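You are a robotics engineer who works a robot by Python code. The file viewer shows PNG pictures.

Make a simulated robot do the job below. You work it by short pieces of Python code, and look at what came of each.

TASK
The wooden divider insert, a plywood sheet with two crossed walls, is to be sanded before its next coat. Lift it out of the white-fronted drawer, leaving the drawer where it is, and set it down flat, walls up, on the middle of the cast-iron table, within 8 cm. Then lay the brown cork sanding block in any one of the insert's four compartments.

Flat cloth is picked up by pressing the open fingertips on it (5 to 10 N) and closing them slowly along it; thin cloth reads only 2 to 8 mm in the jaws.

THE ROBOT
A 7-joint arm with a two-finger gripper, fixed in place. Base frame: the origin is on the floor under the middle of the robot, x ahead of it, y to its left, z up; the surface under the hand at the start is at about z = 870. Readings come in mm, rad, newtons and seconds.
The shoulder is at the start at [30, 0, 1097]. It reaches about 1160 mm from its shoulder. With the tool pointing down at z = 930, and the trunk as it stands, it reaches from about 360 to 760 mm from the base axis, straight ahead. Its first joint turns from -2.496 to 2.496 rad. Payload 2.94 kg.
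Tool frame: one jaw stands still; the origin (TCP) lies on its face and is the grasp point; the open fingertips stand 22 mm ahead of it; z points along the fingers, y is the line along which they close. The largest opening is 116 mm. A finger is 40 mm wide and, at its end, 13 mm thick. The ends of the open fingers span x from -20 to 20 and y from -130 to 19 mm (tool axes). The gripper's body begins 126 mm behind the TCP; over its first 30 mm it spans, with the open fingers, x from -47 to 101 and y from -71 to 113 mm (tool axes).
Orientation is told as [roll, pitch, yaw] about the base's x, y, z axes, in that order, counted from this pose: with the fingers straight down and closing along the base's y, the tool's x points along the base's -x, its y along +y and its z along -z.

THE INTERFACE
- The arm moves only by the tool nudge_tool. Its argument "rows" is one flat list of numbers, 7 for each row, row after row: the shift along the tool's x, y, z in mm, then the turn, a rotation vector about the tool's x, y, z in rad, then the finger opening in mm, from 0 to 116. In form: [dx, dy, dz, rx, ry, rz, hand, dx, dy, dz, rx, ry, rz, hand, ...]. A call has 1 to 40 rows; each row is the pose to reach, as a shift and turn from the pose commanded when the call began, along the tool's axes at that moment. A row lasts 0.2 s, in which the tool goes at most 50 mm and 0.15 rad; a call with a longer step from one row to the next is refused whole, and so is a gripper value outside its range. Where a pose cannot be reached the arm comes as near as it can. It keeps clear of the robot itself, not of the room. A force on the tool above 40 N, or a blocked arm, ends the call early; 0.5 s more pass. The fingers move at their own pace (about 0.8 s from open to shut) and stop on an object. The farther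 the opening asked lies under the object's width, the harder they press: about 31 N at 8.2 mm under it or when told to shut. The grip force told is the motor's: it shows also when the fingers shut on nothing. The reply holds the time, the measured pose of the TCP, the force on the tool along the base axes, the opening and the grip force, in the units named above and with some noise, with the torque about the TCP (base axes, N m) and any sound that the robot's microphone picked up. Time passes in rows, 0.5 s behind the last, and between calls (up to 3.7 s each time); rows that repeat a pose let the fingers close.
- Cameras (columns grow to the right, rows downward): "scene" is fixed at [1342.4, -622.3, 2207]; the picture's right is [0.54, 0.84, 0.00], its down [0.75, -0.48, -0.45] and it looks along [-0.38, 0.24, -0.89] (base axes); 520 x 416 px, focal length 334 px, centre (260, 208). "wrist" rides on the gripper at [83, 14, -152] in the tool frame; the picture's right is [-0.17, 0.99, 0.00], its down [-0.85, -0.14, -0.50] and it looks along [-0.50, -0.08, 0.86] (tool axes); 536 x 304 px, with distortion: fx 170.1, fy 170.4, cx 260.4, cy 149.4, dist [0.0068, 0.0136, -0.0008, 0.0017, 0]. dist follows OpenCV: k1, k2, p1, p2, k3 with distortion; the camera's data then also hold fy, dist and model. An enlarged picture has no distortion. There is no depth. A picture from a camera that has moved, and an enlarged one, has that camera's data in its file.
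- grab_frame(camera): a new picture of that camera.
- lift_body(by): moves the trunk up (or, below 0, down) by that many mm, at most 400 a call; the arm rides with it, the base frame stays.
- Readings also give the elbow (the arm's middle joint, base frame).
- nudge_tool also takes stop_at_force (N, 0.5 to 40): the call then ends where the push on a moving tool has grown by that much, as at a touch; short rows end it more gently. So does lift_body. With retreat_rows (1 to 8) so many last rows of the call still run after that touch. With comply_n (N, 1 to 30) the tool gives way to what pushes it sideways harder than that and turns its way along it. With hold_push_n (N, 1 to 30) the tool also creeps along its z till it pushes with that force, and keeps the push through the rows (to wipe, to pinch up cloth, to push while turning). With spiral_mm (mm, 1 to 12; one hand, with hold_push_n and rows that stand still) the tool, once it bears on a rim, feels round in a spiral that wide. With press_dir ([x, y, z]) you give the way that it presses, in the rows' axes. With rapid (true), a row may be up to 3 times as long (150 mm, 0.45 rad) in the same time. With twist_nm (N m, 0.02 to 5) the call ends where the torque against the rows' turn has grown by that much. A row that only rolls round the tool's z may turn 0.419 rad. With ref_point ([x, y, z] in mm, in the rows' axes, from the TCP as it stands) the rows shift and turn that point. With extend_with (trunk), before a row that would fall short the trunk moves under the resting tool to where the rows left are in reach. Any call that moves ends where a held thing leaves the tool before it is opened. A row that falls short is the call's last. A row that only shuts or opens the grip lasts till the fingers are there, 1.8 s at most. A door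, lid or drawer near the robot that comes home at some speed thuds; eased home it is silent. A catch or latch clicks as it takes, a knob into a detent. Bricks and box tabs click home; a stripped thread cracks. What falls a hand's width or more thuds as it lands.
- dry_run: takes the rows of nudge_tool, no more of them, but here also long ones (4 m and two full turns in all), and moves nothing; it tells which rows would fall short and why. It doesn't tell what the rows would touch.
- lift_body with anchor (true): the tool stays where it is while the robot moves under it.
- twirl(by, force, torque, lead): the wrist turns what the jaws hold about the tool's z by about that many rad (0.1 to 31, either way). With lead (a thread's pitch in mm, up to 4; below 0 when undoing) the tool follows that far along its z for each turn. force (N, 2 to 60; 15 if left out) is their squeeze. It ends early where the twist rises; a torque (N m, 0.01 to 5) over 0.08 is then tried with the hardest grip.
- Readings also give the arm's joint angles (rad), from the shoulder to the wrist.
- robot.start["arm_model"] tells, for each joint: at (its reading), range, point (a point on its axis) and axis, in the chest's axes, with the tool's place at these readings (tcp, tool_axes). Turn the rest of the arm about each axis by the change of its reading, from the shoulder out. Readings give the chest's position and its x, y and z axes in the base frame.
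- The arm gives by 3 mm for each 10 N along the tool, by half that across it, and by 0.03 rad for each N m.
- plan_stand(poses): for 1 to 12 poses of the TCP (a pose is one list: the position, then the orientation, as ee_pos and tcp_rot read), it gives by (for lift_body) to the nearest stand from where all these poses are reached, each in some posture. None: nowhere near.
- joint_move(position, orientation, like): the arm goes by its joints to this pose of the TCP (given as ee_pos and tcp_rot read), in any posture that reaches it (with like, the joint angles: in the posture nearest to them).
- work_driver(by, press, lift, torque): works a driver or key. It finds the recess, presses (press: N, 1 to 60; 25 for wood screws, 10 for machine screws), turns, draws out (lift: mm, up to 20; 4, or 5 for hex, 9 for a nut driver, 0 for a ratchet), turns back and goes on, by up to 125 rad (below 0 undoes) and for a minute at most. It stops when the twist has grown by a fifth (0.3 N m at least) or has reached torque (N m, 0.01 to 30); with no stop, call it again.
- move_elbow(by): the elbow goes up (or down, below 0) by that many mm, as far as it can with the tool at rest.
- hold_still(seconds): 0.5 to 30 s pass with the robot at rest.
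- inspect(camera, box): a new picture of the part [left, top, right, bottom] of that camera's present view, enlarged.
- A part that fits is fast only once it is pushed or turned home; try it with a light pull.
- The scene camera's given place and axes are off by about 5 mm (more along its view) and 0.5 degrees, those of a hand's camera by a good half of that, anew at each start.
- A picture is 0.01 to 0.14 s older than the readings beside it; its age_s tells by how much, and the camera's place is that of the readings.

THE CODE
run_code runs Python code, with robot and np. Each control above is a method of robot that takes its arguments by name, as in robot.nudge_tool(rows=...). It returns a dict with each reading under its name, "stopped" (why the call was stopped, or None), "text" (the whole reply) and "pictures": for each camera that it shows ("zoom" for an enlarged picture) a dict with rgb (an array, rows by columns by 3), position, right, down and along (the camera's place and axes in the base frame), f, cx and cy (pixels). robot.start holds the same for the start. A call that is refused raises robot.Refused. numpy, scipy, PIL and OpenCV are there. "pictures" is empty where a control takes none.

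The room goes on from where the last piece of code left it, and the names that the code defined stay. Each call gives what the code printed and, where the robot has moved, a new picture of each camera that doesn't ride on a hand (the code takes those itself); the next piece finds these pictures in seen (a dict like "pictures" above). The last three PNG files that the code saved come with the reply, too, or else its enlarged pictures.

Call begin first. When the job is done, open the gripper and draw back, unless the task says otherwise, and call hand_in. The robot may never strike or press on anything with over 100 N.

Request:
begin()

```text
The code runs in /workdir/runs/start0.
time: 0.0
ee_pos: [657.0, -75.9, 1206.7]
tcp_rot: [-0.001, 0.003, 0.0]
contact_force: [-0.3, -0.4, 0.1]
wrist_torque: [0.0, -0.03, -0.01]
finger_gap: 116.0
grip_force: 0.1
joint angles: [-0.08, 0.302, 0.12, 0.094, -0.154, 0.613, -0.154]
elbow: [429.8, -42.9, 1515.5]
trunk travel left (down, up): [-275.0, 215.0]
chest position: [2.3, -0.6, 1181.2]
chest axes: [[1.0, 0.0, -0.0022], [0.0, 1.0, 0.0002], [0.0022, -0.0002, 1.0]]
at 0 s; pictures: scene
```

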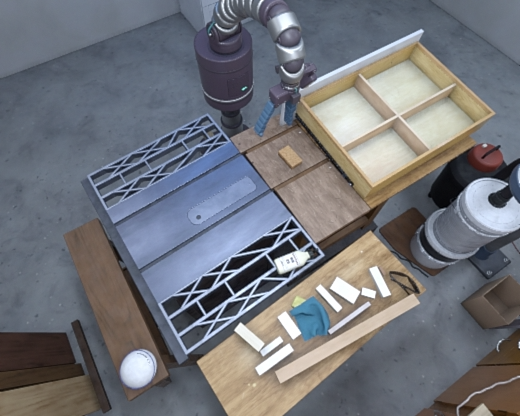

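```python
from PIL import Image
import json
print(robot.start.keys())
print(robot.start['arm_model'])
def save(p,name,scale=1):
    im=Image.fromarray(np.asarray(p['rgb']).astype(np.uint8))
    if scale!=1: im=im.resize((int(im.width*scale),int(im.height*scale)),Image.LANCZOS)
    im.save(name)
def meta(p): return {k:v for k,v in p.items() if k!='rgb'}
r=robot.grab_frame(camera='wrist'); w0=r['pictures']['wrist']; save(w0,'w.png',2); print(meta(w0))
r=robot.inspect(camera='scene',box=[280,15,510,215]); z1=r['pictures']['zoom']; print(meta(z1),z1['rgb'].shape); save(z1,'z1.png')
r=robot.inspect(camera='scene',box=[60,100,360,380]); z2=r['pictures']['zoom']; print(meta(z2),z2['rgb'].shape); save(z2,'z2.png')
```

```text
dict_keys(['stopped', 'text', 'time', 'ee_pos', 'tcp_rot', 'contact_force', 'wrist_torque', 'finger_gap', 'grip_force', 'joint angles', 'elbow', 'trunk travel left (down, up)', 'chest position', 'chest axes', 'pictures', 'arm_model'])
{'at': [-0.07941, 0.30247, 0.12078, 0.09477, -0.15341, 0.61261, -0.15272], 'range': [[-2.46091, 2.46091], [-0.41888, 0.64577], [-0.62832, 0.62832], [-0.29671, 0.64577], [-2.86234, 2.86234], [-0.68068, 0.68068], [-3.00197, 3.00197]], 'point': [[27.6, 0.3, -83.9], [86.0, 5.0, 122.3], [193.2, 5.3, 206.3], [426.3, -40.5, 337.1], [491.2, -50.5, 355.3], [651.6, -75.2, 292.9], [651.8, -75.2, 232.9]], 'axis': [[0.0022, -0.0002, -1.0], [-0.2381, 2.9905, -0.0012], [1.2315, 0.0974, -1.5729], [0.4416, 3.9316, 0.5892], [0.9526, -0.1469, 0.2665], [0.4573, 2.9649, -0.0001], [0.0028, -0.0005, -1.0]], 'slides': [False, False, False, False, False, False, False], 'tcp': [652.4, -75.3, 29.9], 'tool_axes': [[-1.0, 0.0003, -0.0028], [0.0003, 1.0, -0.0005], [0.0028, -0.0005, -1.0]]}
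{'position': array([ 575.5,  -60.8, 1361.3]), 'right': array([1.656e-01, 9.862e-01, 3.000e-04]), 'down': array([ 0.853 , -0.1434,  0.5018]), 'along': array([ 0.4949, -0.0828, -0.8649]), 'f': 170.1, 'cx': 260.4, 'cy': 149.4, 'fy': 170.4, 'dist': array([ 0.0068,  0.0136, -0.0008,  0.0017,  0.    ]), 'model': 'radial', 'age_s': 0.015}
{'position': array([1342.4, -622.3, 2207. ]), 'right': array([0.5365, 0.8439, 0.    ]), 'down': array([ 0.7516, -0.4778, -0.4548]), 'along': array([-0.3838,  0.244 , -0.8906]), 'f': 694.6, 'cx': -20.8, 'cy': 401.4, 'age_s': 0.044} (416, 520, 3)
{'position': array([1342.4, -622.3, 2207. ]), 'right': array([0.5365, 0.8439, 0.    ]), 'down': array([ 0.7516, -0.4778, -0.4548]), 'along': array([-0.3838,  0.244 , -0.8906]), 'f': 496.1, 'cx': 334.3, 'cy': 160.5, 'age_s': 0.044} (416, 520, 3)
at 0 s; pictures: w.png, z1.png, z2.png
```

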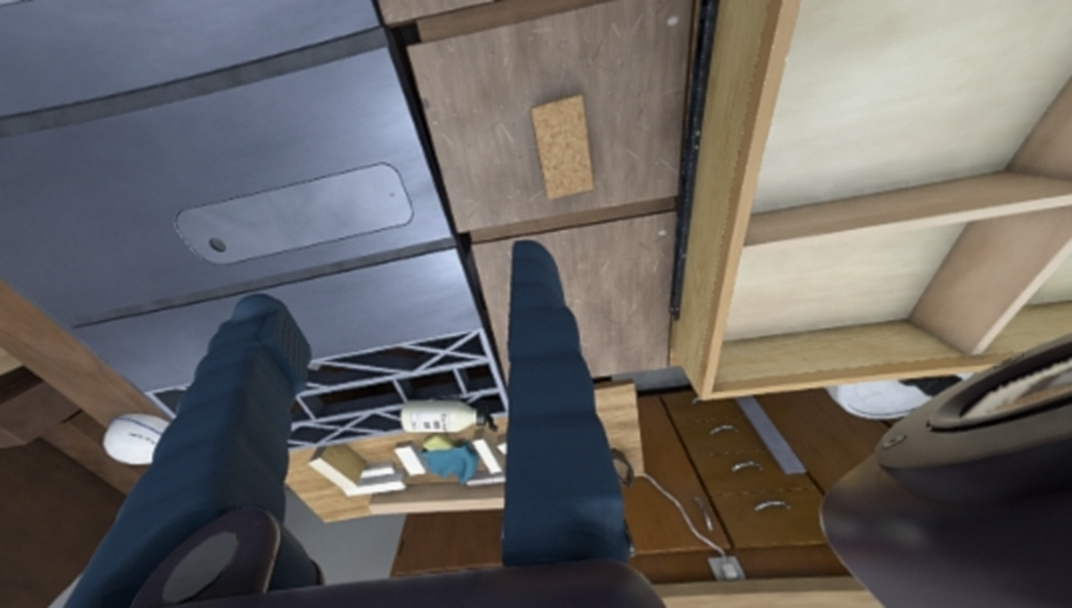

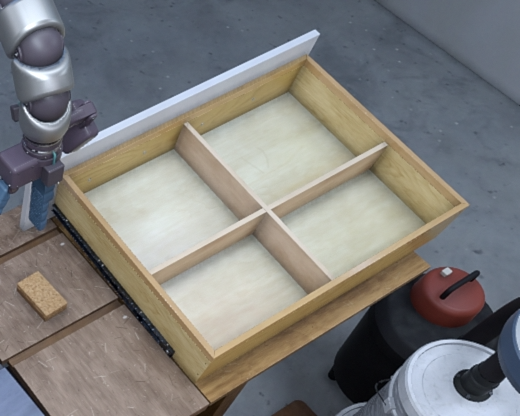

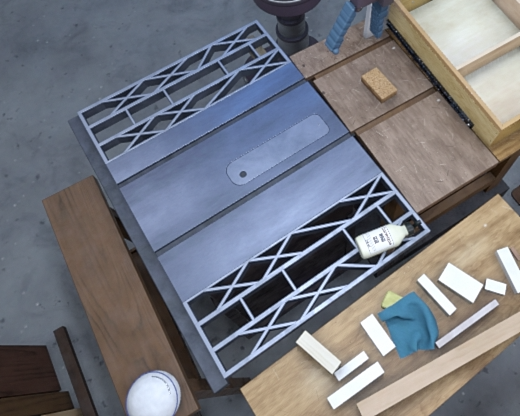

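```python
import cv2
from scipy.spatial.transform import Rotation as Rot
np.set_printoptions(precision=1,suppress=True)
def ray(p,u,v):
    if 'dist' in p and p['dist'] is not None:
        K=np.array([[p['f'],0,p['cx']],[0,p.get('fy',p['f']),p['cy']],[0,0,1]])
        x,y=cv2.undistortPoints(np.array([[[u,v]]],float),K,np.array(p['dist']))[0,0]
    else:
        x=(u-p['cx'])/p['f']; y=(v-p['cy'])/p['f']
    d=np.array(p['along'])+x*np.array(p['right'])+y*np.array(p['down'])
    return np.array(p['position']),d/np.linalg.norm(d)
def atz(p,u,v,z):
    o,d=ray(p,u,v); return o+d*(z-o[2])/d[2]
def tri(*obs):
    A=np.zeros((3,3));b=np.zeros(3);rs=[]
    for p,u,v in obs:
        o,d=ray(p,u,v);M=np.eye(3)-np.outer(d,d);A+=M;b+=M@o;rs.append((o,M))
    X=np.linalg.solve(A,b)
    return X,np.array([np.linalg.norm(M@(X-o)) for o,M in rs])
def proj(p,X):
    X=np.array(X,float)-np.array(p['position'])
    x=X@p['right']/(X@p['along']);y=X@p['down']/(X@p['along'])
    if 'dist' in p and p['dist'] is not None:
        k1,k2,p1,p2,k3=p['dist'];r2=x*x+y*y;s=1+k1*r2+k2*r2*r2
        x,y=x*s+2*p1*x*y+p2*(r2+2*x*x),y*s+p1*(r2+2*y*y)+2*p2*x*y
    return np.array([p['cx']+p['f']*x,p['cy']+p.get('fy',p['f'])*y])
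for n,uv in dict(a=(79,113),b=(257,21),c=(431,233),d=(224,377),m1=(120,184),m2=(307,79),m3=(352,134),m4=(157,251),bottle=(385,238),cork=(379,83)).items():
    print(n,atz(z2,*uv,870))
print('cork',tri((z2,379,81),(w0,562/2,146/2)))
print('drawer corner',tri((z1,214,358),(w0,706/2,398/2)))
print('wall end near',tri((z1,152,277),(w0,746/2,242/2)))
print('wall end far',tri((z1,332,281),(w0,975/2,352/2)))
r=robot.inspect(camera='scene',box=[290,70,410,200]); z3=r['pictures']['zoom']; save(z3,'z3.png',2)
r=robot.inspect(camera='scene',box=[370,25,500,155]); z4=r['pictures']['zoom']; save(z4,'z4.png',2)
```

```text
a [ 187.2 -850.4  870. ]
b [ 152.6 -189.6  870. ]
c [1105.8 -149.2  870. ]
d [1127.5 -809.1  870. ]
m1 [ 492.3 -832.2  870. ]
m2 [ 462.7 -169.9  870. ]
m3 [ 717.6 -159.9  870. ]
m4 [ 740.3 -821.1  870. ]
bottle [1048.3 -266.9  870. ]
cork [603.6  21.6 870. ]
cork (array([631.7, -14.8, 938.5]), array([8.3, 8.3]))
drawer corner (array([ 994.7,  150.8, 1002.5]), array([6.7, 6.7]))
wall end near (array([762.4, 183.1, 984. ]), array([8.4, 8.4]))
wall end far (array([981.6, 507.3, 980.4]), array([9.1, 9.1]))
at 0 s; pictures: z3.png, z4.png
```

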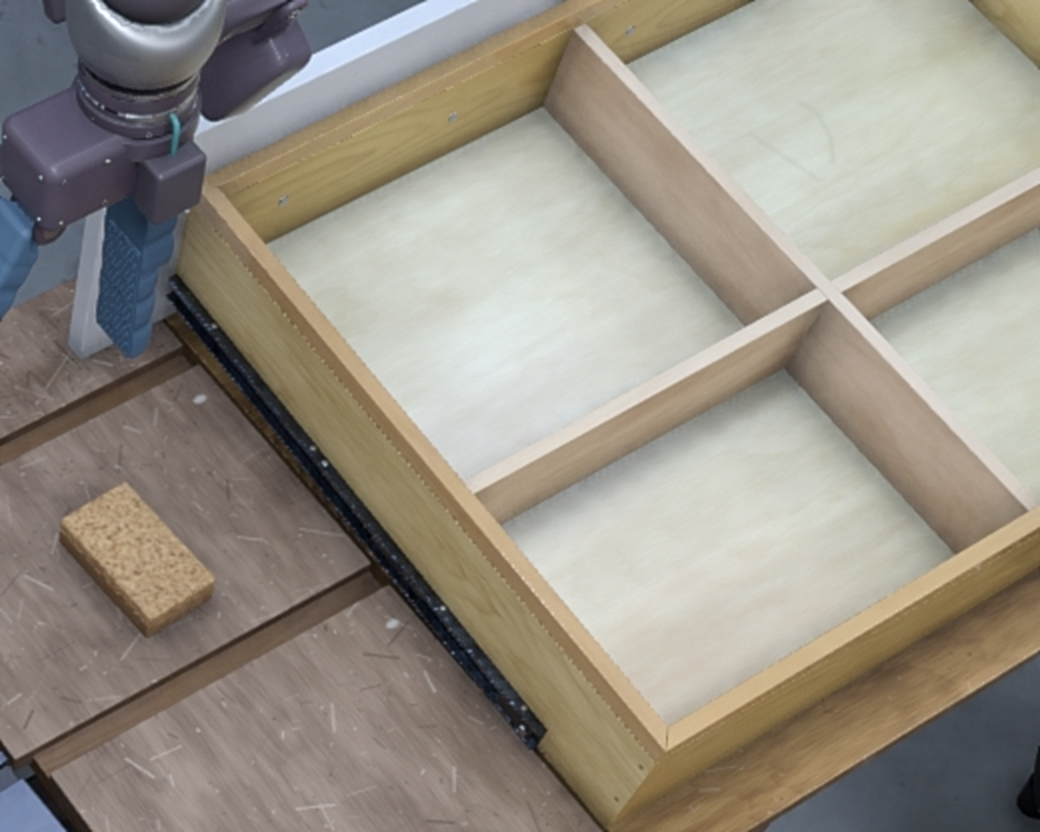

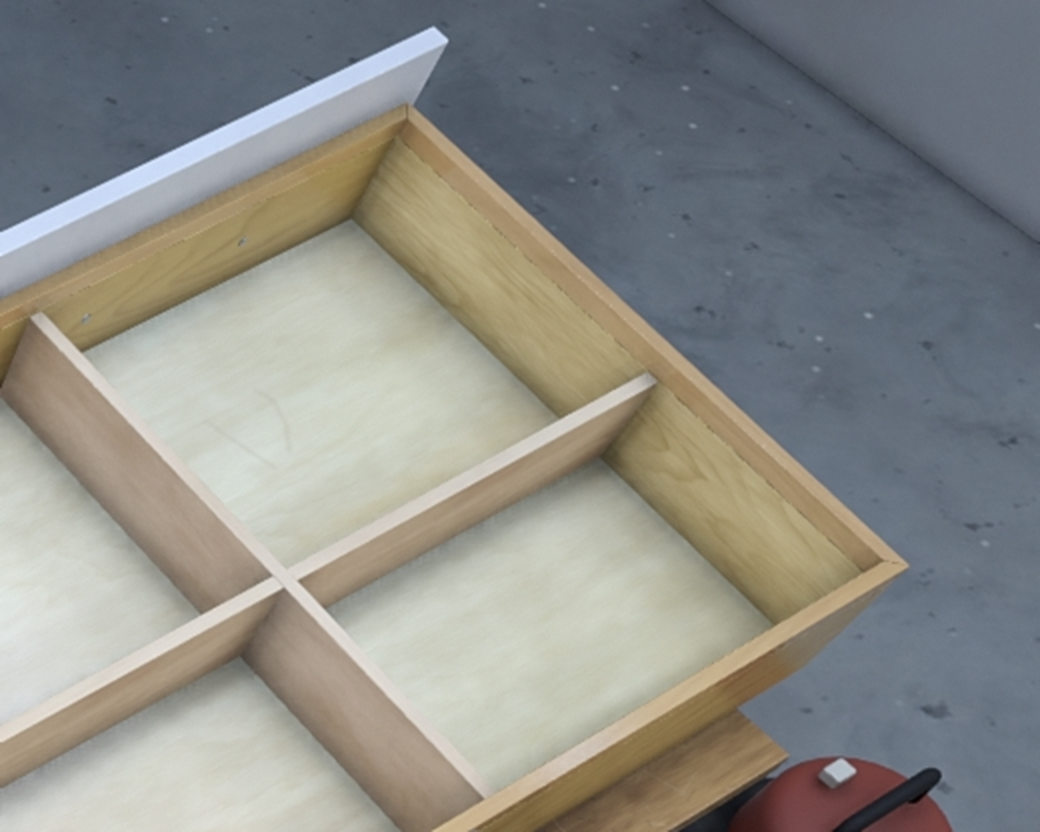

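```python
for z in (980,1000,1020):
    print(z)
    for n,(p,u,v) in dict(nearR=(z3,205/2,182/2),farR=(z3,665/2,752/2),nearL=(z4,410/2,105/2),farL=(z4,907/2,566/2),cross=(z3,827/2,290/2),wnear=(z3,581/2,28/2),wleft=(z4,651/2,377/2),white=(z4,440/2,33/2)).items():
        print(' ',n,atz(p,u,v,z))
for yaw in (0,0.785,-0.785,1.57,-1.57):
    try:
        r=robot.plan_stand(poses=[[740,490,960,0,0,yaw],[740,490,1150,0,0,yaw]])
        print(yaw,r['text'])
    except Exception as e: print(e)
```

```text
980
  nearR [407.5 211.6 980. ]
  farR [988.3 171.4 980. ]
  nearL [ 408.4 1006.9  980. ]
  farL [990.8 947.2 980. ]
  cross [747.2 542.  980. ]
  wnear [433.9 566.9 980. ]
  wleft [748.8 934.6 980. ]
  white [ 352.6 1098.3  980. ]
1000
  nearR [ 422.7  198.  1000. ]
  farR [ 994.1  158.5 1000. ]
  nearL [ 423.6  980.3 1000. ]
  farL [ 996.5  921.6 1000. ]
  cross [ 756.9  523.1 1000. ]
  wnear [ 448.7  547.5 1000. ]
  wleft [ 758.5  909.2 1000. ]
  white [ 368.7 1070.2 1000. ]
1020
  nearR [ 438.   184.4 1020. ]
  farR [ 999.9  145.6 1020. ]
  nearL [ 438.8  953.8 1020. ]
  farL [1002.2  896.  1020. ]
  cross [ 766.6  504.1 1020. ]
  wnear [ 463.5  528.1 1020. ]
  wleft [ 768.2  883.9 1020. ]
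  white [ 384.9 1042.2 1020. ]
0 by: None
0.785 by: None
-0.785 by: None
1.57 by: None
-1.57 by: None
at 0 s; pictures: scene
```

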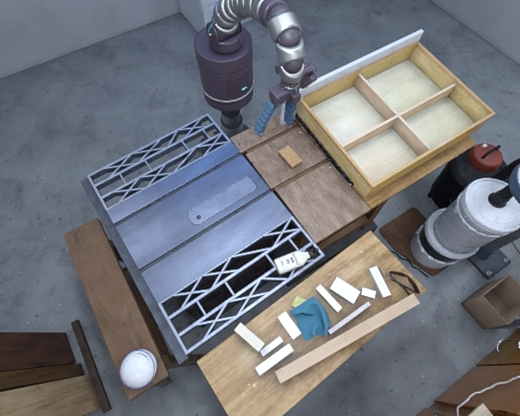

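```python
R0=np.diag([-1.,1,-1])
def Rof(rpy): return Rot.from_euler('xyz',rpy).as_matrix()@R0
def rpyof(R): return Rot.from_matrix(R@R0.T).as_euler('xyz')
S={'last':robot.start,'grip':116}
def upd(r): S['last']=r; return r
def cur():
    r=S['last']; return np.array(r['ee_pos'],float),Rof(r['tcp_rot'])
def show(r):
    print('stop',r.get('stopped'),'pos',np.array(r['ee_pos']),'rot',[round(float(x),3) for x in r['tcp_rot']],'F',np.array(r['contact_force']),'T',[float(x) for x in r['wrist_torque']],'gap',r['finger_gap'],'gf',r['grip_force'])
    print('   q',[float(x) for x in r['joint angles']],'elbow',r['elbow'],'trunk',r['trunk travel left (down, up)'])
def rows_to(pos,R,hand=None,step=30,astep=0.09,pad=0):
    p0,Rc=cur()
    if hand is None: hand=S['grip']
    d=Rc.T@(np.array(pos,float)-p0); rv=Rot.from_matrix(Rc.T@R).as_rotvec()
    n=int(max(1,np.ceil(np.linalg.norm(d)/step),np.ceil(np.linalg.norm(rv)/astep)))
    rows=[]
    for i in range(1,n+1): rows+=list(d*i/n)+list(rv*i/n)+[hand]
    for i in range(pad): rows+=rows[-7:]
    return [float(x) for x in rows]
def go(pos,rpy=None,hand=None,step=30,astep=0.09,pad=0,**kw):
    R=cur()[1] if rpy is None else (np.array(rpy) if np.ndim(rpy)==2 else Rof(rpy))
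    if hand is not None: S['grip']=hand
    r=upd(robot.nudge_tool(rows=rows_to(pos,R,hand,step,astep,pad),**kw)); show(r); return r
def dry(pos,rpy=None,step=40):
    R=cur()[1] if rpy is None else (np.array(rpy) if np.ndim(rpy)==2 else Rof(rpy))
    r=robot.dry_run(rows=rows_to(pos,R,None,step,0.14)); print(r['text']); return r
def wrist(name=None):
    p=robot.grab_frame(camera='wrist')['pictures']['wrist']
    if name: save(p,name,2)
    return p
dry([560,380,1230],[0,0,0.6])
r=go([560,380,1230],[0,0,0.6]); print(r['text'])
w1=wrist('w1.png')
```

```text
every row is in reach
stop None pos [ 562.8  367.8 1232.1] rot [-0.002, -0.003, 0.579] F [ 0.9 -0.3 -0.3] T [0.0, 0.05, -0.02] gap 116.0 gf 0.2
   q [-0.62, 0.34, 0.009, 0.019, -0.012, 0.679, 0.019] elbow [376.3, 237.9, 1507.0] trunk [-275.0, 215.0]
time: 4.8
ee_pos: [562.8, 367.8, 1232.1]
tcp_rot: [-0.002, -0.003, 0.579]
contact_force: [0.9, -0.3, -0.3]
wrist_torque: [0.0, 0.05, -0.02]
finger_gap: 116.0
grip_force: 0.2
joint angles: [-0.62, 0.34, 0.009, 0.019, -0.012, 0.679, 0.019]
elbow: [376.3, 237.9, 1507.0]
out of reach, approached as far as the arm can: row 16 (row 16: joint 6 at its end (1 is at the shoulder); short by 14.0 mm and 0.017 rad)
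joints allow a turn about the tool's z of: [2.967, -2.967]
trunk travel left (down, up): [-275.0, 215.0]
chest position: [2.3, 0.8, 1181.0]
chest axes: [[1.0, 0.0001, -0.0019], [-0.0001, 1.0, -0.0015], [0.0019, 0.0015, 1.0]]
at 5 s; pictures: scene, w1.png
```

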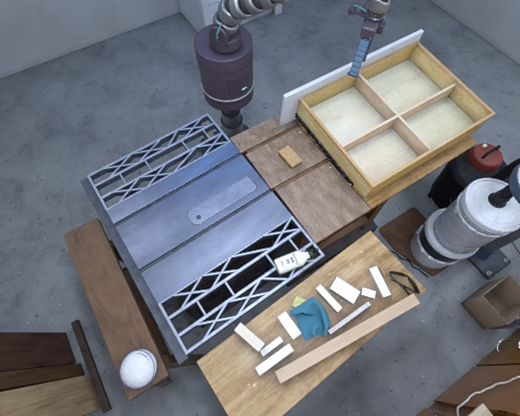

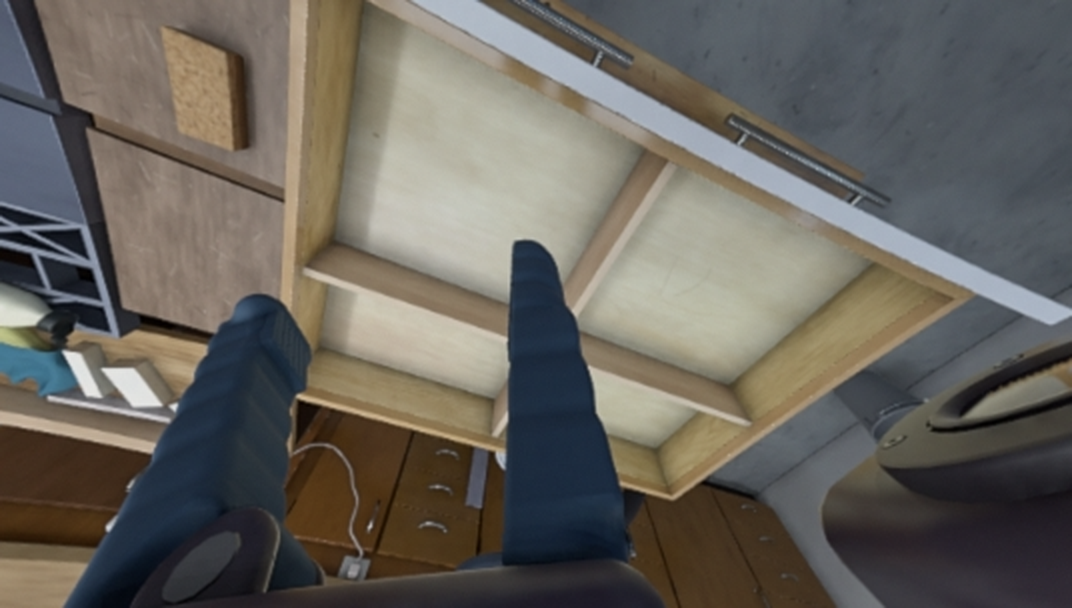

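```python
print('farL',tri((z4,907/2,566/2),(w1,673/2,499/2)))
print('nearL',tri((z4,410/2,105/2),(w1,972/2,294/2)))
print('wleft',tri((z4,655/2,382/2),(w1,750/2,425/2)))
print('wnear',tri((z3,585/2,25/2),(w1,675/2,167/2)))
print('wright',tri((w0,746/2,245/2),(w1,304/2,272/2)))
print('wfar',tri((w0,977/2,353/2),(w1,495/2,436/2)))
print('cork corners',tri((w0,531/2,108/2),(w1,162/2,27/2)),tri((w0,582/2,95/2),(w1,226/2,52/2)),tri((w0,594/2,190/2),(w1,234/2,150/2)),tri((w0,549/2,199/2),(w1,178/2,132/2)),sep='\n')
print('cork corners scene',tri((z3,61/2,521/2),(w1,162/2,27/2)),tri((z3,125/2,483/2),(w1,226/2,52/2)),tri((z3,214/2,578/2),(w1,234/2,150/2)),tri((z3,148/2,618/2),(w1,178/2,132/2)),sep='\n')
print('white',tri((z4,447/2,41/2),(w1,1050/2,324/2)))
```

```text
farL (array([1000.4,  899.9, 1002.1]), array([11.7, 11.7]))
nearL (array([ 460.4,  912.4, 1031.4]), array([16., 16.]))
wleft (array([768.9, 889.4, 998.9]), array([12.2, 12.2]))
wnear (array([ 484.2,  491.8, 1052.5]), array([8.7, 8.7]))
wright (array([ 757.1,  161.7, 1007. ]), array([4.5, 4.5]))
wfar (array([984.2, 500.1, 978.6]), array([2., 2.]))
cork corners
(array([587.5, -49.9, 904.9]), array([2.3, 2.3]))
(array([583.2,   9.3, 904.6]), array([0.8, 0.8]))
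(array([690.6,  16.7, 905.4]), array([0.1, 0.1]))
(array([693.5, -42.2, 908.3]), array([1.9, 1.9]))
cork corners scene
(array([584.3, -35.9, 923.7]), array([2., 2.]))
(array([579.7,  22.6, 924.5]), array([0.3, 0.3]))
(array([683.5,  28.7, 923. ]), array([0.6, 0.6]))
(array([688.1, -31.1, 923.5]), array([1.1, 1.1]))
white (array([ 458.5,  930.3, 1081. ]), array([14.6, 14.6]))
at 5 s; pictures: none, as the robot has not moved
```

```python
am=robot.start['arm_model']
AT=np.array(am['at']);RG=np.array(am['range']);PT=np.array(am['point']);AX=np.array(am['axis'])
def fk(q,chest=np.array([2.3,0,1181.]),pts=False):
    R=np.eye(3);t=np.zeros(3);P=[]
    for i in range(7):
        P.append(R@PT[i]+t+chest)
        Ri=Rot.from_rotvec(AX[i]*(q[i]-AT[i])).as_matrix()
        t=t+R@(PT[i]-Ri@PT[i]);R=R@Ri
    p=R@np.array(am['tcp'])+t+chest; Rt=R@np.array(am['tool_axes']).T
    return (p,Rt,P) if pts else (p,Rt)
p,R=fk(S['last']['joint angles']);print(p,np.round(rpyof(R),3).tolist())
print(np.linalg.norm(AX,axis=1).tolist())
import time
t=time.time()
for pos,rpy in [([720,505,960],[0,-0.2,0]),([720,505,960],[0,-0.4,0]),([720,505,960],[0,-0.6,0]),([720,505,960],[0,-0.8,0]),([757,505,960],[0,-0.2,0.6]),([757,505,960],[0,-0.4,0.6]),([640,505,960],[0,0,0]),([600,505,960],[0,0,0])]:
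    r=robot.plan_stand(poses=[pos+rpy]); r2=robot.plan_stand(poses=[pos+rpy,[pos[0],pos[1],pos[2]+200]+rpy]); print(pos,rpy,r['text'],r2['text'])
print(time.time()-t)
```

```text
[ 575.9  368.  1223.5] [-0.003, -0.011, 0.58]
[1.0000024399970233, 2.999963883115928, 2.0000233548636377, 3.9999557197549076, 1.0000243097045192, 2.9999592180561394, 1.000004044991819]
[720, 505, 960] [0, -0.2, 0] by: None by: None
[720, 505, 960] [0, -0.4, 0] by: None by: None
[720, 505, 960] [0, -0.6, 0] by: 0.0 by: 100.0
[720, 505, 960] [0, -0.8, 0] by: 0.0 by: 100.0
[757, 505, 960] [0, -0.2, 0.6] by: None by: None
[757, 505, 960] [0, -0.4, 0.6] by: None by: None
[640, 505, 960] [0, 0, 0] by: None by: None
[600, 505, 960] [0, 0, 0] by: None by: None
1.2025136947631836
at 5 s; pictures: scene
```

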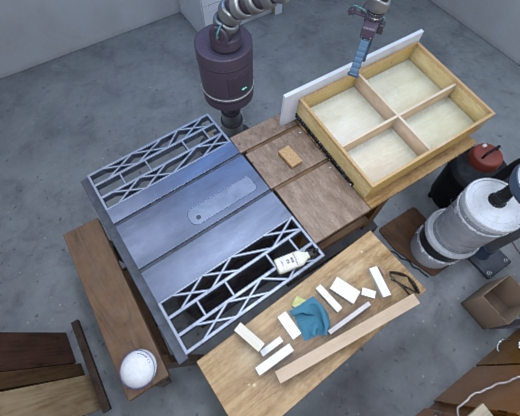

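```python
def ps(*poses):
    r=robot.plan_stand(poses=[[float(x) for x in p] for p in poses]); return r.get('by',r['text'])
print(robot.plan_stand(poses=[[720,505,960,0,-0.6,0]]).keys())
for rad in (780,820,860,890,920):
    print(rad,[(pt,ps([rad,0,960,0,-pt,0]),ps([rad,0,960,0,-pt,0],[rad,0,1140,0,-pt,0])) for pt in (0.1,0.2,0.3,0.4,0.5,0.6,0.7)])
```

```text
dict_keys(['stopped', 'text', 'by', 'pictures'])
780 [(0.1, 100.0, 100.0), (0.2, 0.0, 200.0), (0.3, 0.0, 100.0), (0.4, 0.0, 0.0), (0.5, 0.0, 0.0), (0.6, 0.0, 0.0), (0.7, 0.0, 0.0)]
820 [(0.1, None, None), (0.2, 100.0, None), (0.3, 0.0, 200.0), (0.4, 0.0, 100.0), (0.5, 0.0, 0.0), (0.6, 0.0, 0.0), (0.7, 0.0, 0.0)]
860 [(0.1, None, None), (0.2, None, None), (0.3, None, None), (0.4, 100.0, 100.0), (0.5, 0.0, 100.0), (0.6, 0.0, 100.0), (0.7, 0.0, 0.0)]
890 [(0.1, None, None), (0.2, None, None), (0.3, None, None), (0.4, None, None), (0.5, 0.0, 100.0), (0.6, 0.0, 100.0), (0.7, 0.0, 100.0)]
920 [(0.1, None, None), (0.2, None, None), (0.3, None, None), (0.4, None, None), (0.5, None, None), (0.6, 0.0, 100.0), (0.7, 0.0, 100.0)]
at 5 s; pictures: scene
```

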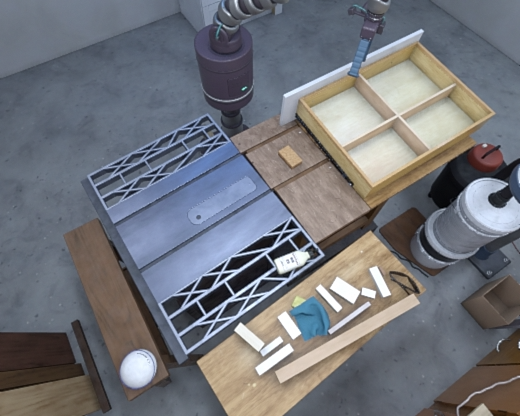

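```python
def mosaic(cam,box,nx,ny,name=None):
    l,t,rr,b=box; tiles=[]
    for j in range(ny):
        for i in range(nx):
            bx=[l+(rr-l)*i/nx-2,t+(b-t)*j/ny-2,l+(rr-l)*(i+1)/nx+2,t+(b-t)*(j+1)/ny+2]
            W,H=(536,304) if cam=='wrist' else (520,416)
            bx=[int(max(0,bx[0])),int(max(0,bx[1])),int(min(W,bx[2])),int(min(H,bx[3]))]
            tiles.append(robot.inspect(camera=cam,box=bx)['pictures']['zoom'])
    f=np.mean([p['f'] for p in tiles])
    x0=min(-p['cx']/p['f'] for p in tiles);x1=max((p['rgb'].shape[1]-p['cx'])/p['f'] for p in tiles)
    y0=min(-p['cy']/p['f'] for p in tiles);y1=max((p['rgb'].shape[0]-p['cy'])/p['f'] for p in tiles)
    W=int((x1-x0)*f);H=int((y1-y0)*f);cx=-x0*f;cy=-y0*f
    out=np.zeros((H,W,3),np.uint8)
    for p in tiles:
        s=f/p['f'];M=np.array([[s,0,cx-s*p['cx']],[0,s,cy-s*p['cy']]])
        im=cv2.warpAffine(np.asarray(p['rgb']).astype(np.uint8),M,(W,H),flags=cv2.INTER_CUBIC,borderMode=cv2.BORDER_REPLICATE)
        m=cv2.warpAffine(np.ones(p['rgb'].shape[:2],np.uint8),M,(W,H),flags=cv2.INTER_NEAREST)>0
        out[m]=im[m]
    P={k:np.mean([p[k] for p in tiles],axis=0) for k in ('position','right','down','along')}
    P.update(rgb=out,f=f,cx=cx,cy=cy,cam=cam,ee=cur())
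    if name: save(P,name)
    return P
t=time.time()
mA=mosaic('wrist',[0,0,536,304],3,3,'mA.png'); print(meta(mA),mA['rgb'].shape)
sA=mosaic('scene',[255,15,505,215],3,3,'sA.png'); print(meta(sA),sA['rgb'].shape,time.time()-t)
```

```text
{'position': array([ 486.3,  332.3, 1385.9]), 'right': array([-0.4,  0.9, -0. ]), 'down': array([0.8, 0.3, 0.5]), 'along': array([ 0.5,  0.2, -0.9]), 'f': np.float64(500.3888888888889), 'cx': np.float64(747.2152345232515), 'cy': np.float64(436.7157522084609), 'cam': 'wrist', 'ee': (array([ 562.8,  367.8, 1232.1]), array([[-0.8, -0.5,  0. ],
       [-0.5,  0.8, -0. ],
       [-0. , -0. , -1. ]]))} (887, 1525, 3)
{'position': array([1342.4, -622.3, 2207. ]), 'right': array([0.5, 0.8, 0. ]), 'down': array([ 0.8, -0.5, -0.5]), 'along': array([-0.4,  0.2, -0.9]), 'f': np.float64(1964.5555555555557), 'cx': np.float64(46.28980889911123), 'cy': np.float64(1148.4466011216973), 'cam': 'scene', 'ee': (array([ 562.8,  367.8, 1232.1]), array([[-0.8, -0.5,  0. ],
       [-0.5,  0.8, -0. ],
       [-0. , -0. , -1. ]]))} (1201, 1501, 3) 13.926891326904297
at 5 s; pictures: mA.png, sA.png
```

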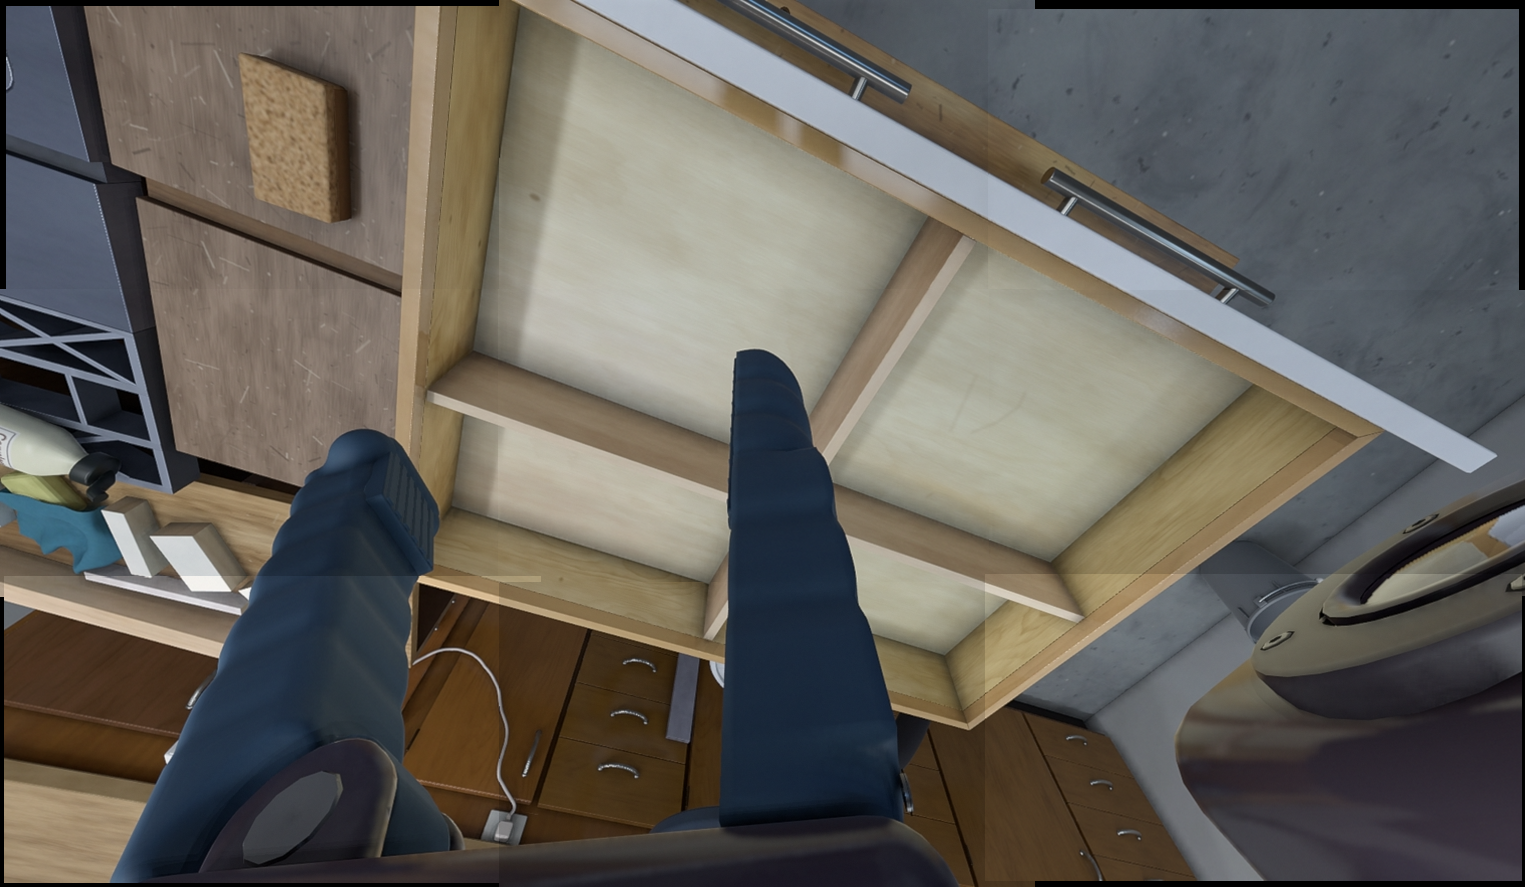

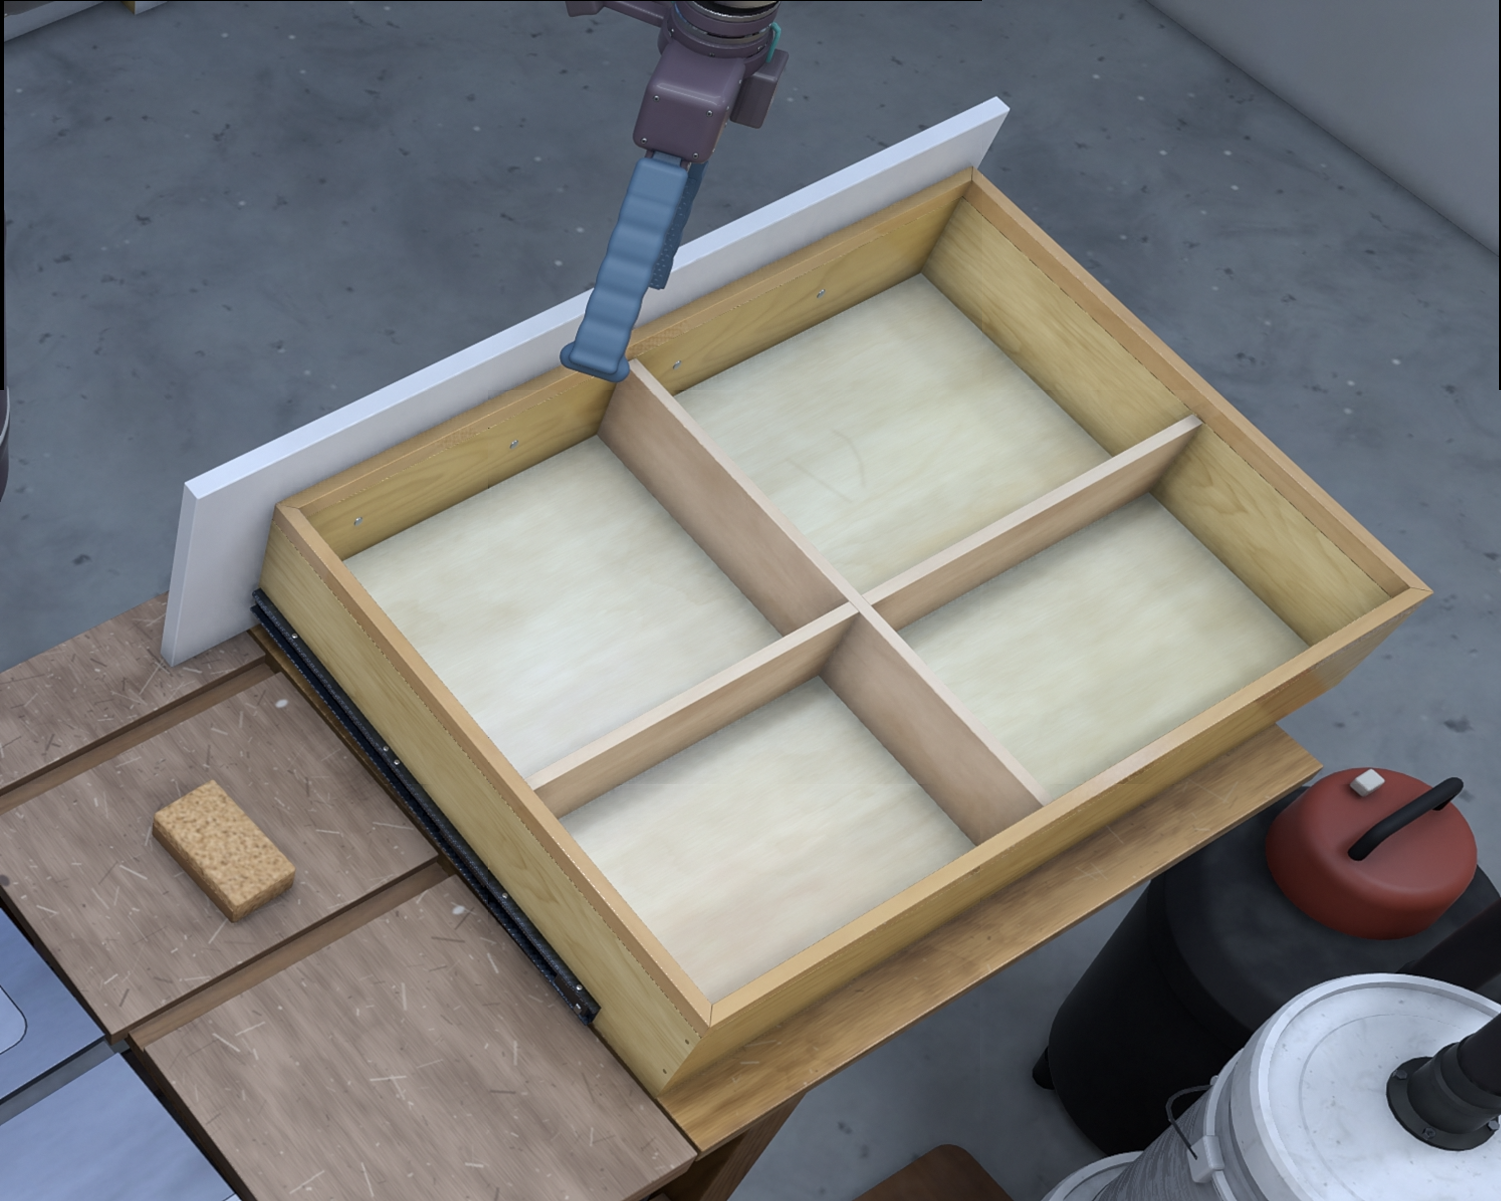

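```python
r=upd(robot.lift_body(by=100)); show(r)
def Rlean(az,lean,spin=0.0):
    # tool leans its tip toward azimuth az, then spun about its own z
    return Rot.from_euler('z',az).as_matrix()@Rot.from_euler('y',-lean).as_matrix()@Rot.from_euler('z',spin).as_matrix()@R0
dry([640,420,1260],Rlean(0.58,0.35,0))
r=go([640,420,1260],Rlean(0.58,0.35,0))
dry([640,420,1260],Rlean(0.58,0.35,1.5))
r=go([640,420,1260],Rlean(0.58,0.35,1.5),astep=0.14)
mB=mosaic('wrist',[0,0,536,304],3,3,'mB.png')
```

```text
stop None pos [ 564.5  367.8 1331. ] rot [0.0, -0.003, 0.579] F [-0.5  0.4 -0.1] T [0.0, -0.01, -0.01] gap 116.0 gf 0.2
   q [-0.625, 0.342, 0.012, 0.016, -0.016, 0.682, 0.016] elbow [376.0, 239.4, 1605.9] trunk [-375.0, 115.0]
every row is in reach
stop None pos [ 640.5  419.6 1260.7] rot [0.0, -0.341, 0.584] F [-0.8 -0.3 -0.2] T [0.01, 0.01, 0.01] gap 116.0 gf 0.0
   q [-0.614, 0.302, 0.005, 0.173, -0.014, 0.401, 0.023] elbow [367.5, 234.8, 1594.8] trunk [-375.0, 115.0]
every row is in reach
stop None pos [ 638.7  421.2 1260.2] rot [-0.355, -0.027, 2.087] F [-0.1 -0.6 -0.2] T [-0.02, -0.03, 0.02] gap 116.0 gf 0.0
   q [-0.565, 0.295, -0.03, 0.185, 0.028, 0.387, -1.471] elbow [364.3, 235.1, 1597.4] trunk [-375.0, 115.0]
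at 10 s; pictures: scene, mB.png
```

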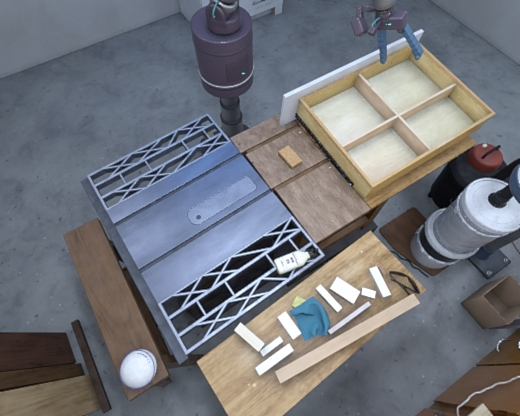

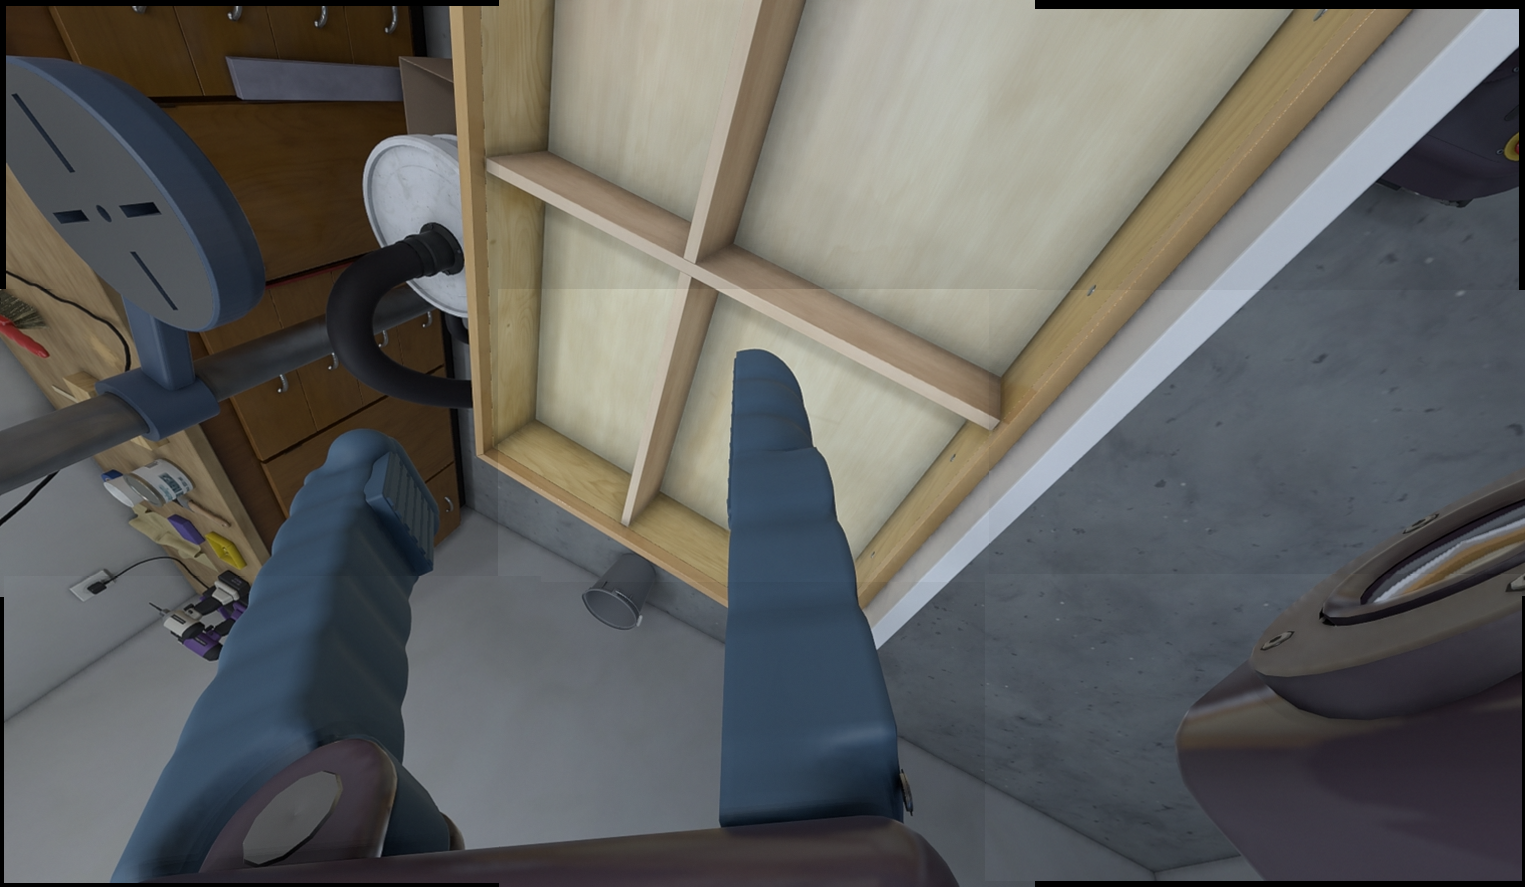

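```python
dry([660,470,1230],Rlean(0.3,0.5,2.7))
r=go([660,470,1230],Rlean(0.3,0.5,2.7),astep=0.14)
mC=mosaic('wrist',[0,0,536,304],3,3,'mC.png')
```

```text
every row is in reach
stop None pos [ 658.9  470.3 1230.6] rot [-0.221, 0.45, 2.949] F [-1.1  0.3 -0.2] T [0.0, 0.02, -0.01] gap 116.0 gf 0.1
   q [-0.499, 0.326, -0.162, 0.171, -0.073, 0.337, -2.164] elbow [350.1, 280.7, 1553.6] trunk [-375.0, 115.0]
at 12 s; pictures: scene, mC.png
```

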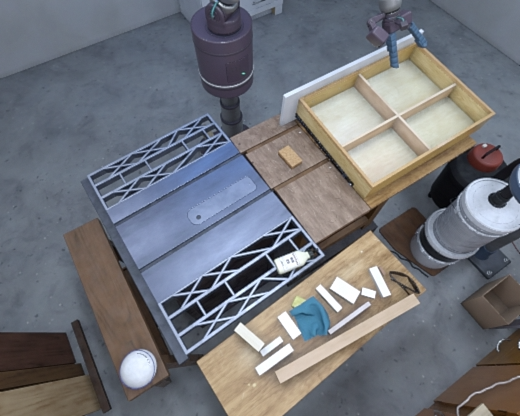

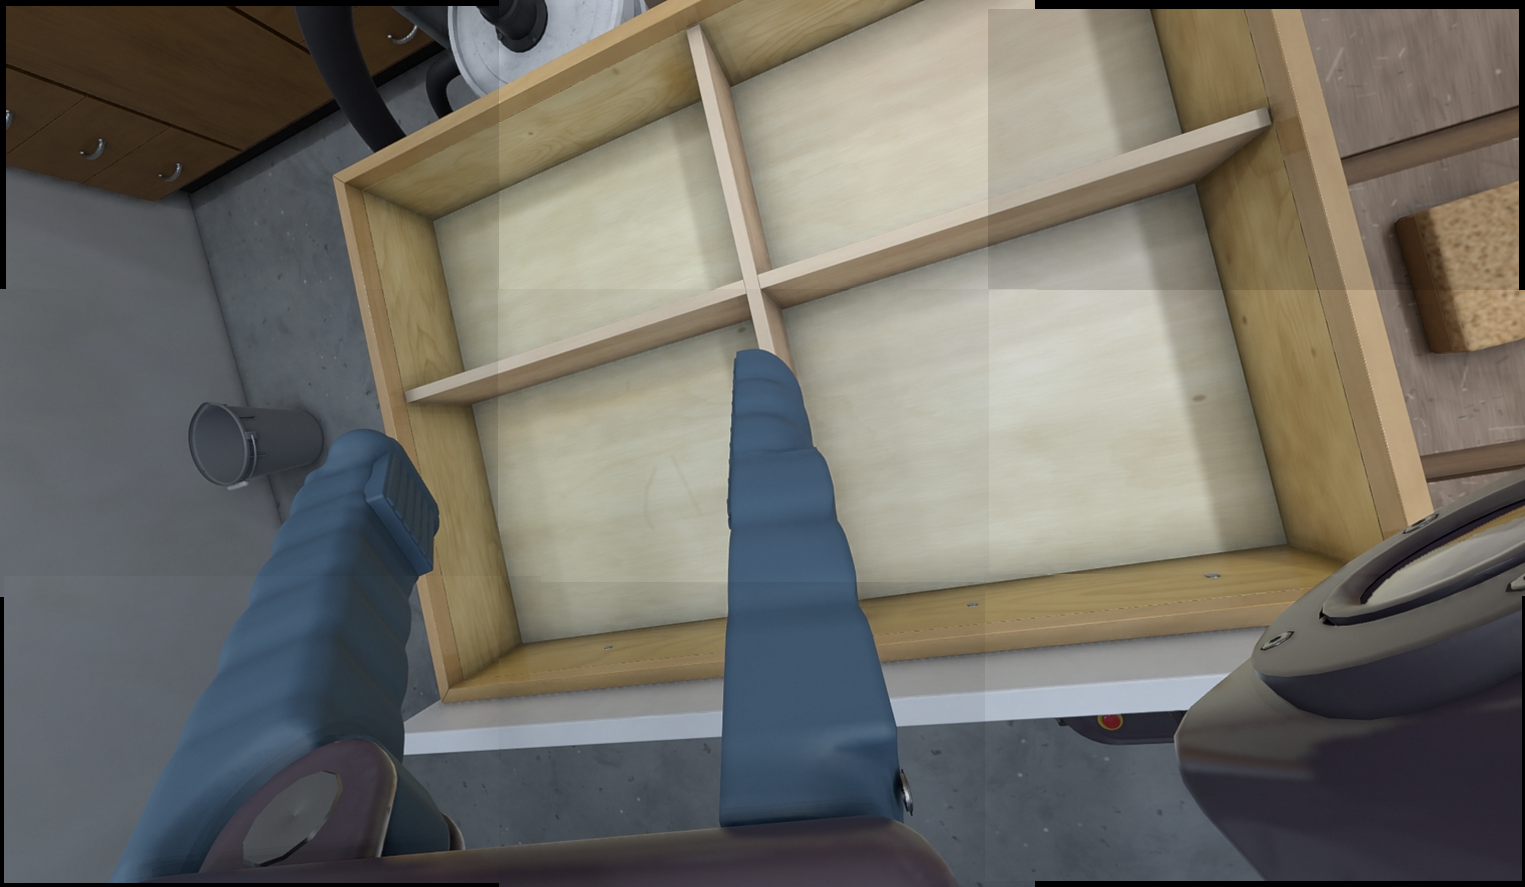

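```python
from scipy.optimize import least_squares
V=dict(A=mA,B=mB,C=mC,S=sA)
OB={
'farL':dict(A=(971,729),B=(478,455),C=(334,179),S=(1433,591)),
'nearL':dict(A=(1383,431),C=(443,702),S=(973,168)),
'cross':dict(B=(692,269),C=(752,285),S=(860,604)),
'wleft':dict(A=(1081,619),B=(626,524),C=(407,397),S=(1197,420)),
'wright':dict(A=(429,396),C=(1267,117)),
'wnear':dict(B=(995,425),S=(635,362)),
'wfar':dict(A=(709,637),B=(488,165),C=(694,30)),
'f_farL':dict(A=(946,655),B=(536,420),C=(433,220)),
'f_nearL':dict(C=(522,643),S=(922,273)),
'f_wleft':dict(A=(1052,562),C=(472,405),B=(660,494)),
'f_wright':dict(A=(474,351),C=(1196,184)),
'f_cross':dict(B=(735,244),C=(783,309)),
'knot':dict(A=(535,198),C=(1199,398)),
's1':dict(S=(358,521),C=(1212,576),B=(1320,14)),
's2':dict(S=(514,443),C=(972,605),B=(1091,291)),
's3':dict(S=(677,364),B=(953,457)),
's4':dict(S=(821,293),C=(608,648),B=(873,555)),
'corkFL':dict(A=(332,222),C=(1412,214),S=(294,868)),
'corkNL':dict(A=(326,83),C=(1456,350),S=(213,780)),
'corkNR':dict(A=(240,54),S=(154,814)),
'corkFR':dict(A=(256,197),S=(233,904)),
'whiteL':dict(A=(1497,457),S=(997,96)),
'whiteL2':dict(A=(1472,473),S=(1010,108)),
}
def corr(p,c):
    Rc=np.array([p['right'],p['down'],p['along']]).T
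    U,_,Vt=np.linalg.svd(Rc);Rc=U@Vt
    R2=Rc@Rot.from_rotvec(c[3:]).as_matrix()
    q=dict(p);q.update(position=np.array(p['position'])+Rc@c[:3],right=R2[:,0],down=R2[:,1],along=R2[:,2]);return q
def BA(V,OB):
    names=list(OB);vn=list(V)
    X0=np.array([tri(*[(V[k],*uv) for k,uv in OB[n].items()])[0] for n in names])
    def cams(x): return {k:corr(V[k],x[6:12] if V[k]['cam']=='scene' else x[:6]+x[12+6*i:18+6*i]) for i,k in enumerate(vn)}
    o=12+6*len(vn)
    def res(x):
        C=cams(x);X=x[o:].reshape(-1,3);e=[]
        for n,Xi in zip(names,X):
            for k,uv in OB[n].items(): e+=list((proj(C[k],Xi)-uv)/1.5)
        e+=list(x[:3]/3)+list(x[3:6]/0.005)+list(x[6:9]/[5,5,10])+list(x[9:12]/0.009)
        for i in range(len(vn)): e+=list(x[12+6*i:15+6*i]/0.7)+list(x[15+6*i:18+6*i]/0.002)
        return np.array(e)
    s=least_squares(res,np.r_[np.zeros(o),X0.ravel()],loss='soft_l1',x_scale='jac')
    C=cams(s.x);X=dict(zip(names,s.x[o:].reshape(-1,3)))
    for n in names: print(n,X[n],{k:round(float(np.linalg.norm(proj(C[k],X[n])-uv)),1) for k,uv in OB[n].items()})
    print('wrist',np.round(s.x[:6],4).tolist(),'scene',np.round(s.x[6:12],4).tolist())
    return C,X,s.x[:6],s.x[6:12]
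C,X,cw,cs=BA(V,OB)
```

```text
farL [1001.6  897.9  993.9] {'A': 0.6, 'B': 2.0, 'C': 1.3, 'S': 0.9}
nearL [ 464.4  894.  1033.1] {'A': 0.8, 'C': 0.5, 'S': 0.7}
cross [766.7 504.3 989.7] {'B': 1.8, 'C': 0.8, 'S': 0.7}
wleft [767.7 881.5 992.8] {'A': 0.6, 'B': 0.9, 'C': 0.2, 'S': 0.2}
wright [764.3 161.2 998.1] {'A': 0.6, 'C': 0.3}
wnear [ 475.8  504.7 1011.2] {'B': 1.8, 'S': 2.2}
wfar [988.5 502.9 975.1] {'A': 0.4, 'B': 1.2, 'C': 0.6}
f_farL [982.6 882.8 896. ] {'A': 0.8, 'B': 0.8, 'C': 1.5}
f_nearL [472.  879.3 934.3] {'C': 0.4, 'S': 0.3}
f_wleft [754.4 879.4 915.7] {'A': 0.4, 'C': 1.2, 'B': 1.8}
f_wright [752.5 161.  919.9] {'A': 1.0, 'C': 0.5}
f_cross [755.2 495.6 912.9] {'B': 0.7, 'C': 0.7}
knot [590.9 191.4 927.6] {'A': 0.5, 'C': 0.4}
s1 [469.3 228.9 972.8] {'S': 1.3, 'C': 1.8, 'B': 0.3}
s2 [469.3 393.3 972.7] {'S': 0.1, 'C': 0.9, 'B': 0.9}
s3 [471.3 571.  974.1] {'S': 0.3, 'B': 0.3}
s4 [470.3 739.7 972.6] {'S': 1.0, 'C': 0.8, 'B': 0.4}
corkFL [688.3  21.7 895.1] {'A': 5.2, 'C': 2.1, 'S': 1.5}
corkNL [581.4  13.9 896.4] {'A': 3.0, 'C': 1.6, 'S': 0.9}
corkNR [586.8 -46.5 899.8] {'A': 0.2, 'S': 0.3}
corkFR [692.6 -40.8 899.4] {'A': 1.0, 'S': 1.2}
whiteL [ 449.7  904.5 1088.2] {'A': 0.2, 'S': 0.3}
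whiteL2 [ 465.4  905.7 1086.4] {'A': 0.1, 'S': 0.2}
wrist [0.3602, 1.9007, -0.6373, 0.0019, 0.0059, 0.0067] scene [0.7846, 9.9454, 4.3506, -0.0078, -0.0036, -0.0071]
at 12 s; pictures: none, as the robot has not moved
```

```python
sB=mosaic('scene',[60,100,350,380],3,3,'sB.png'); sBc=corr(sB,cs)
sC=mosaic('scene',[380,110,520,330],1,2,'sC.png'); sCc=corr(sC,cs)
```

```text
at 12 s; pictures: sB.png, sC.png
```

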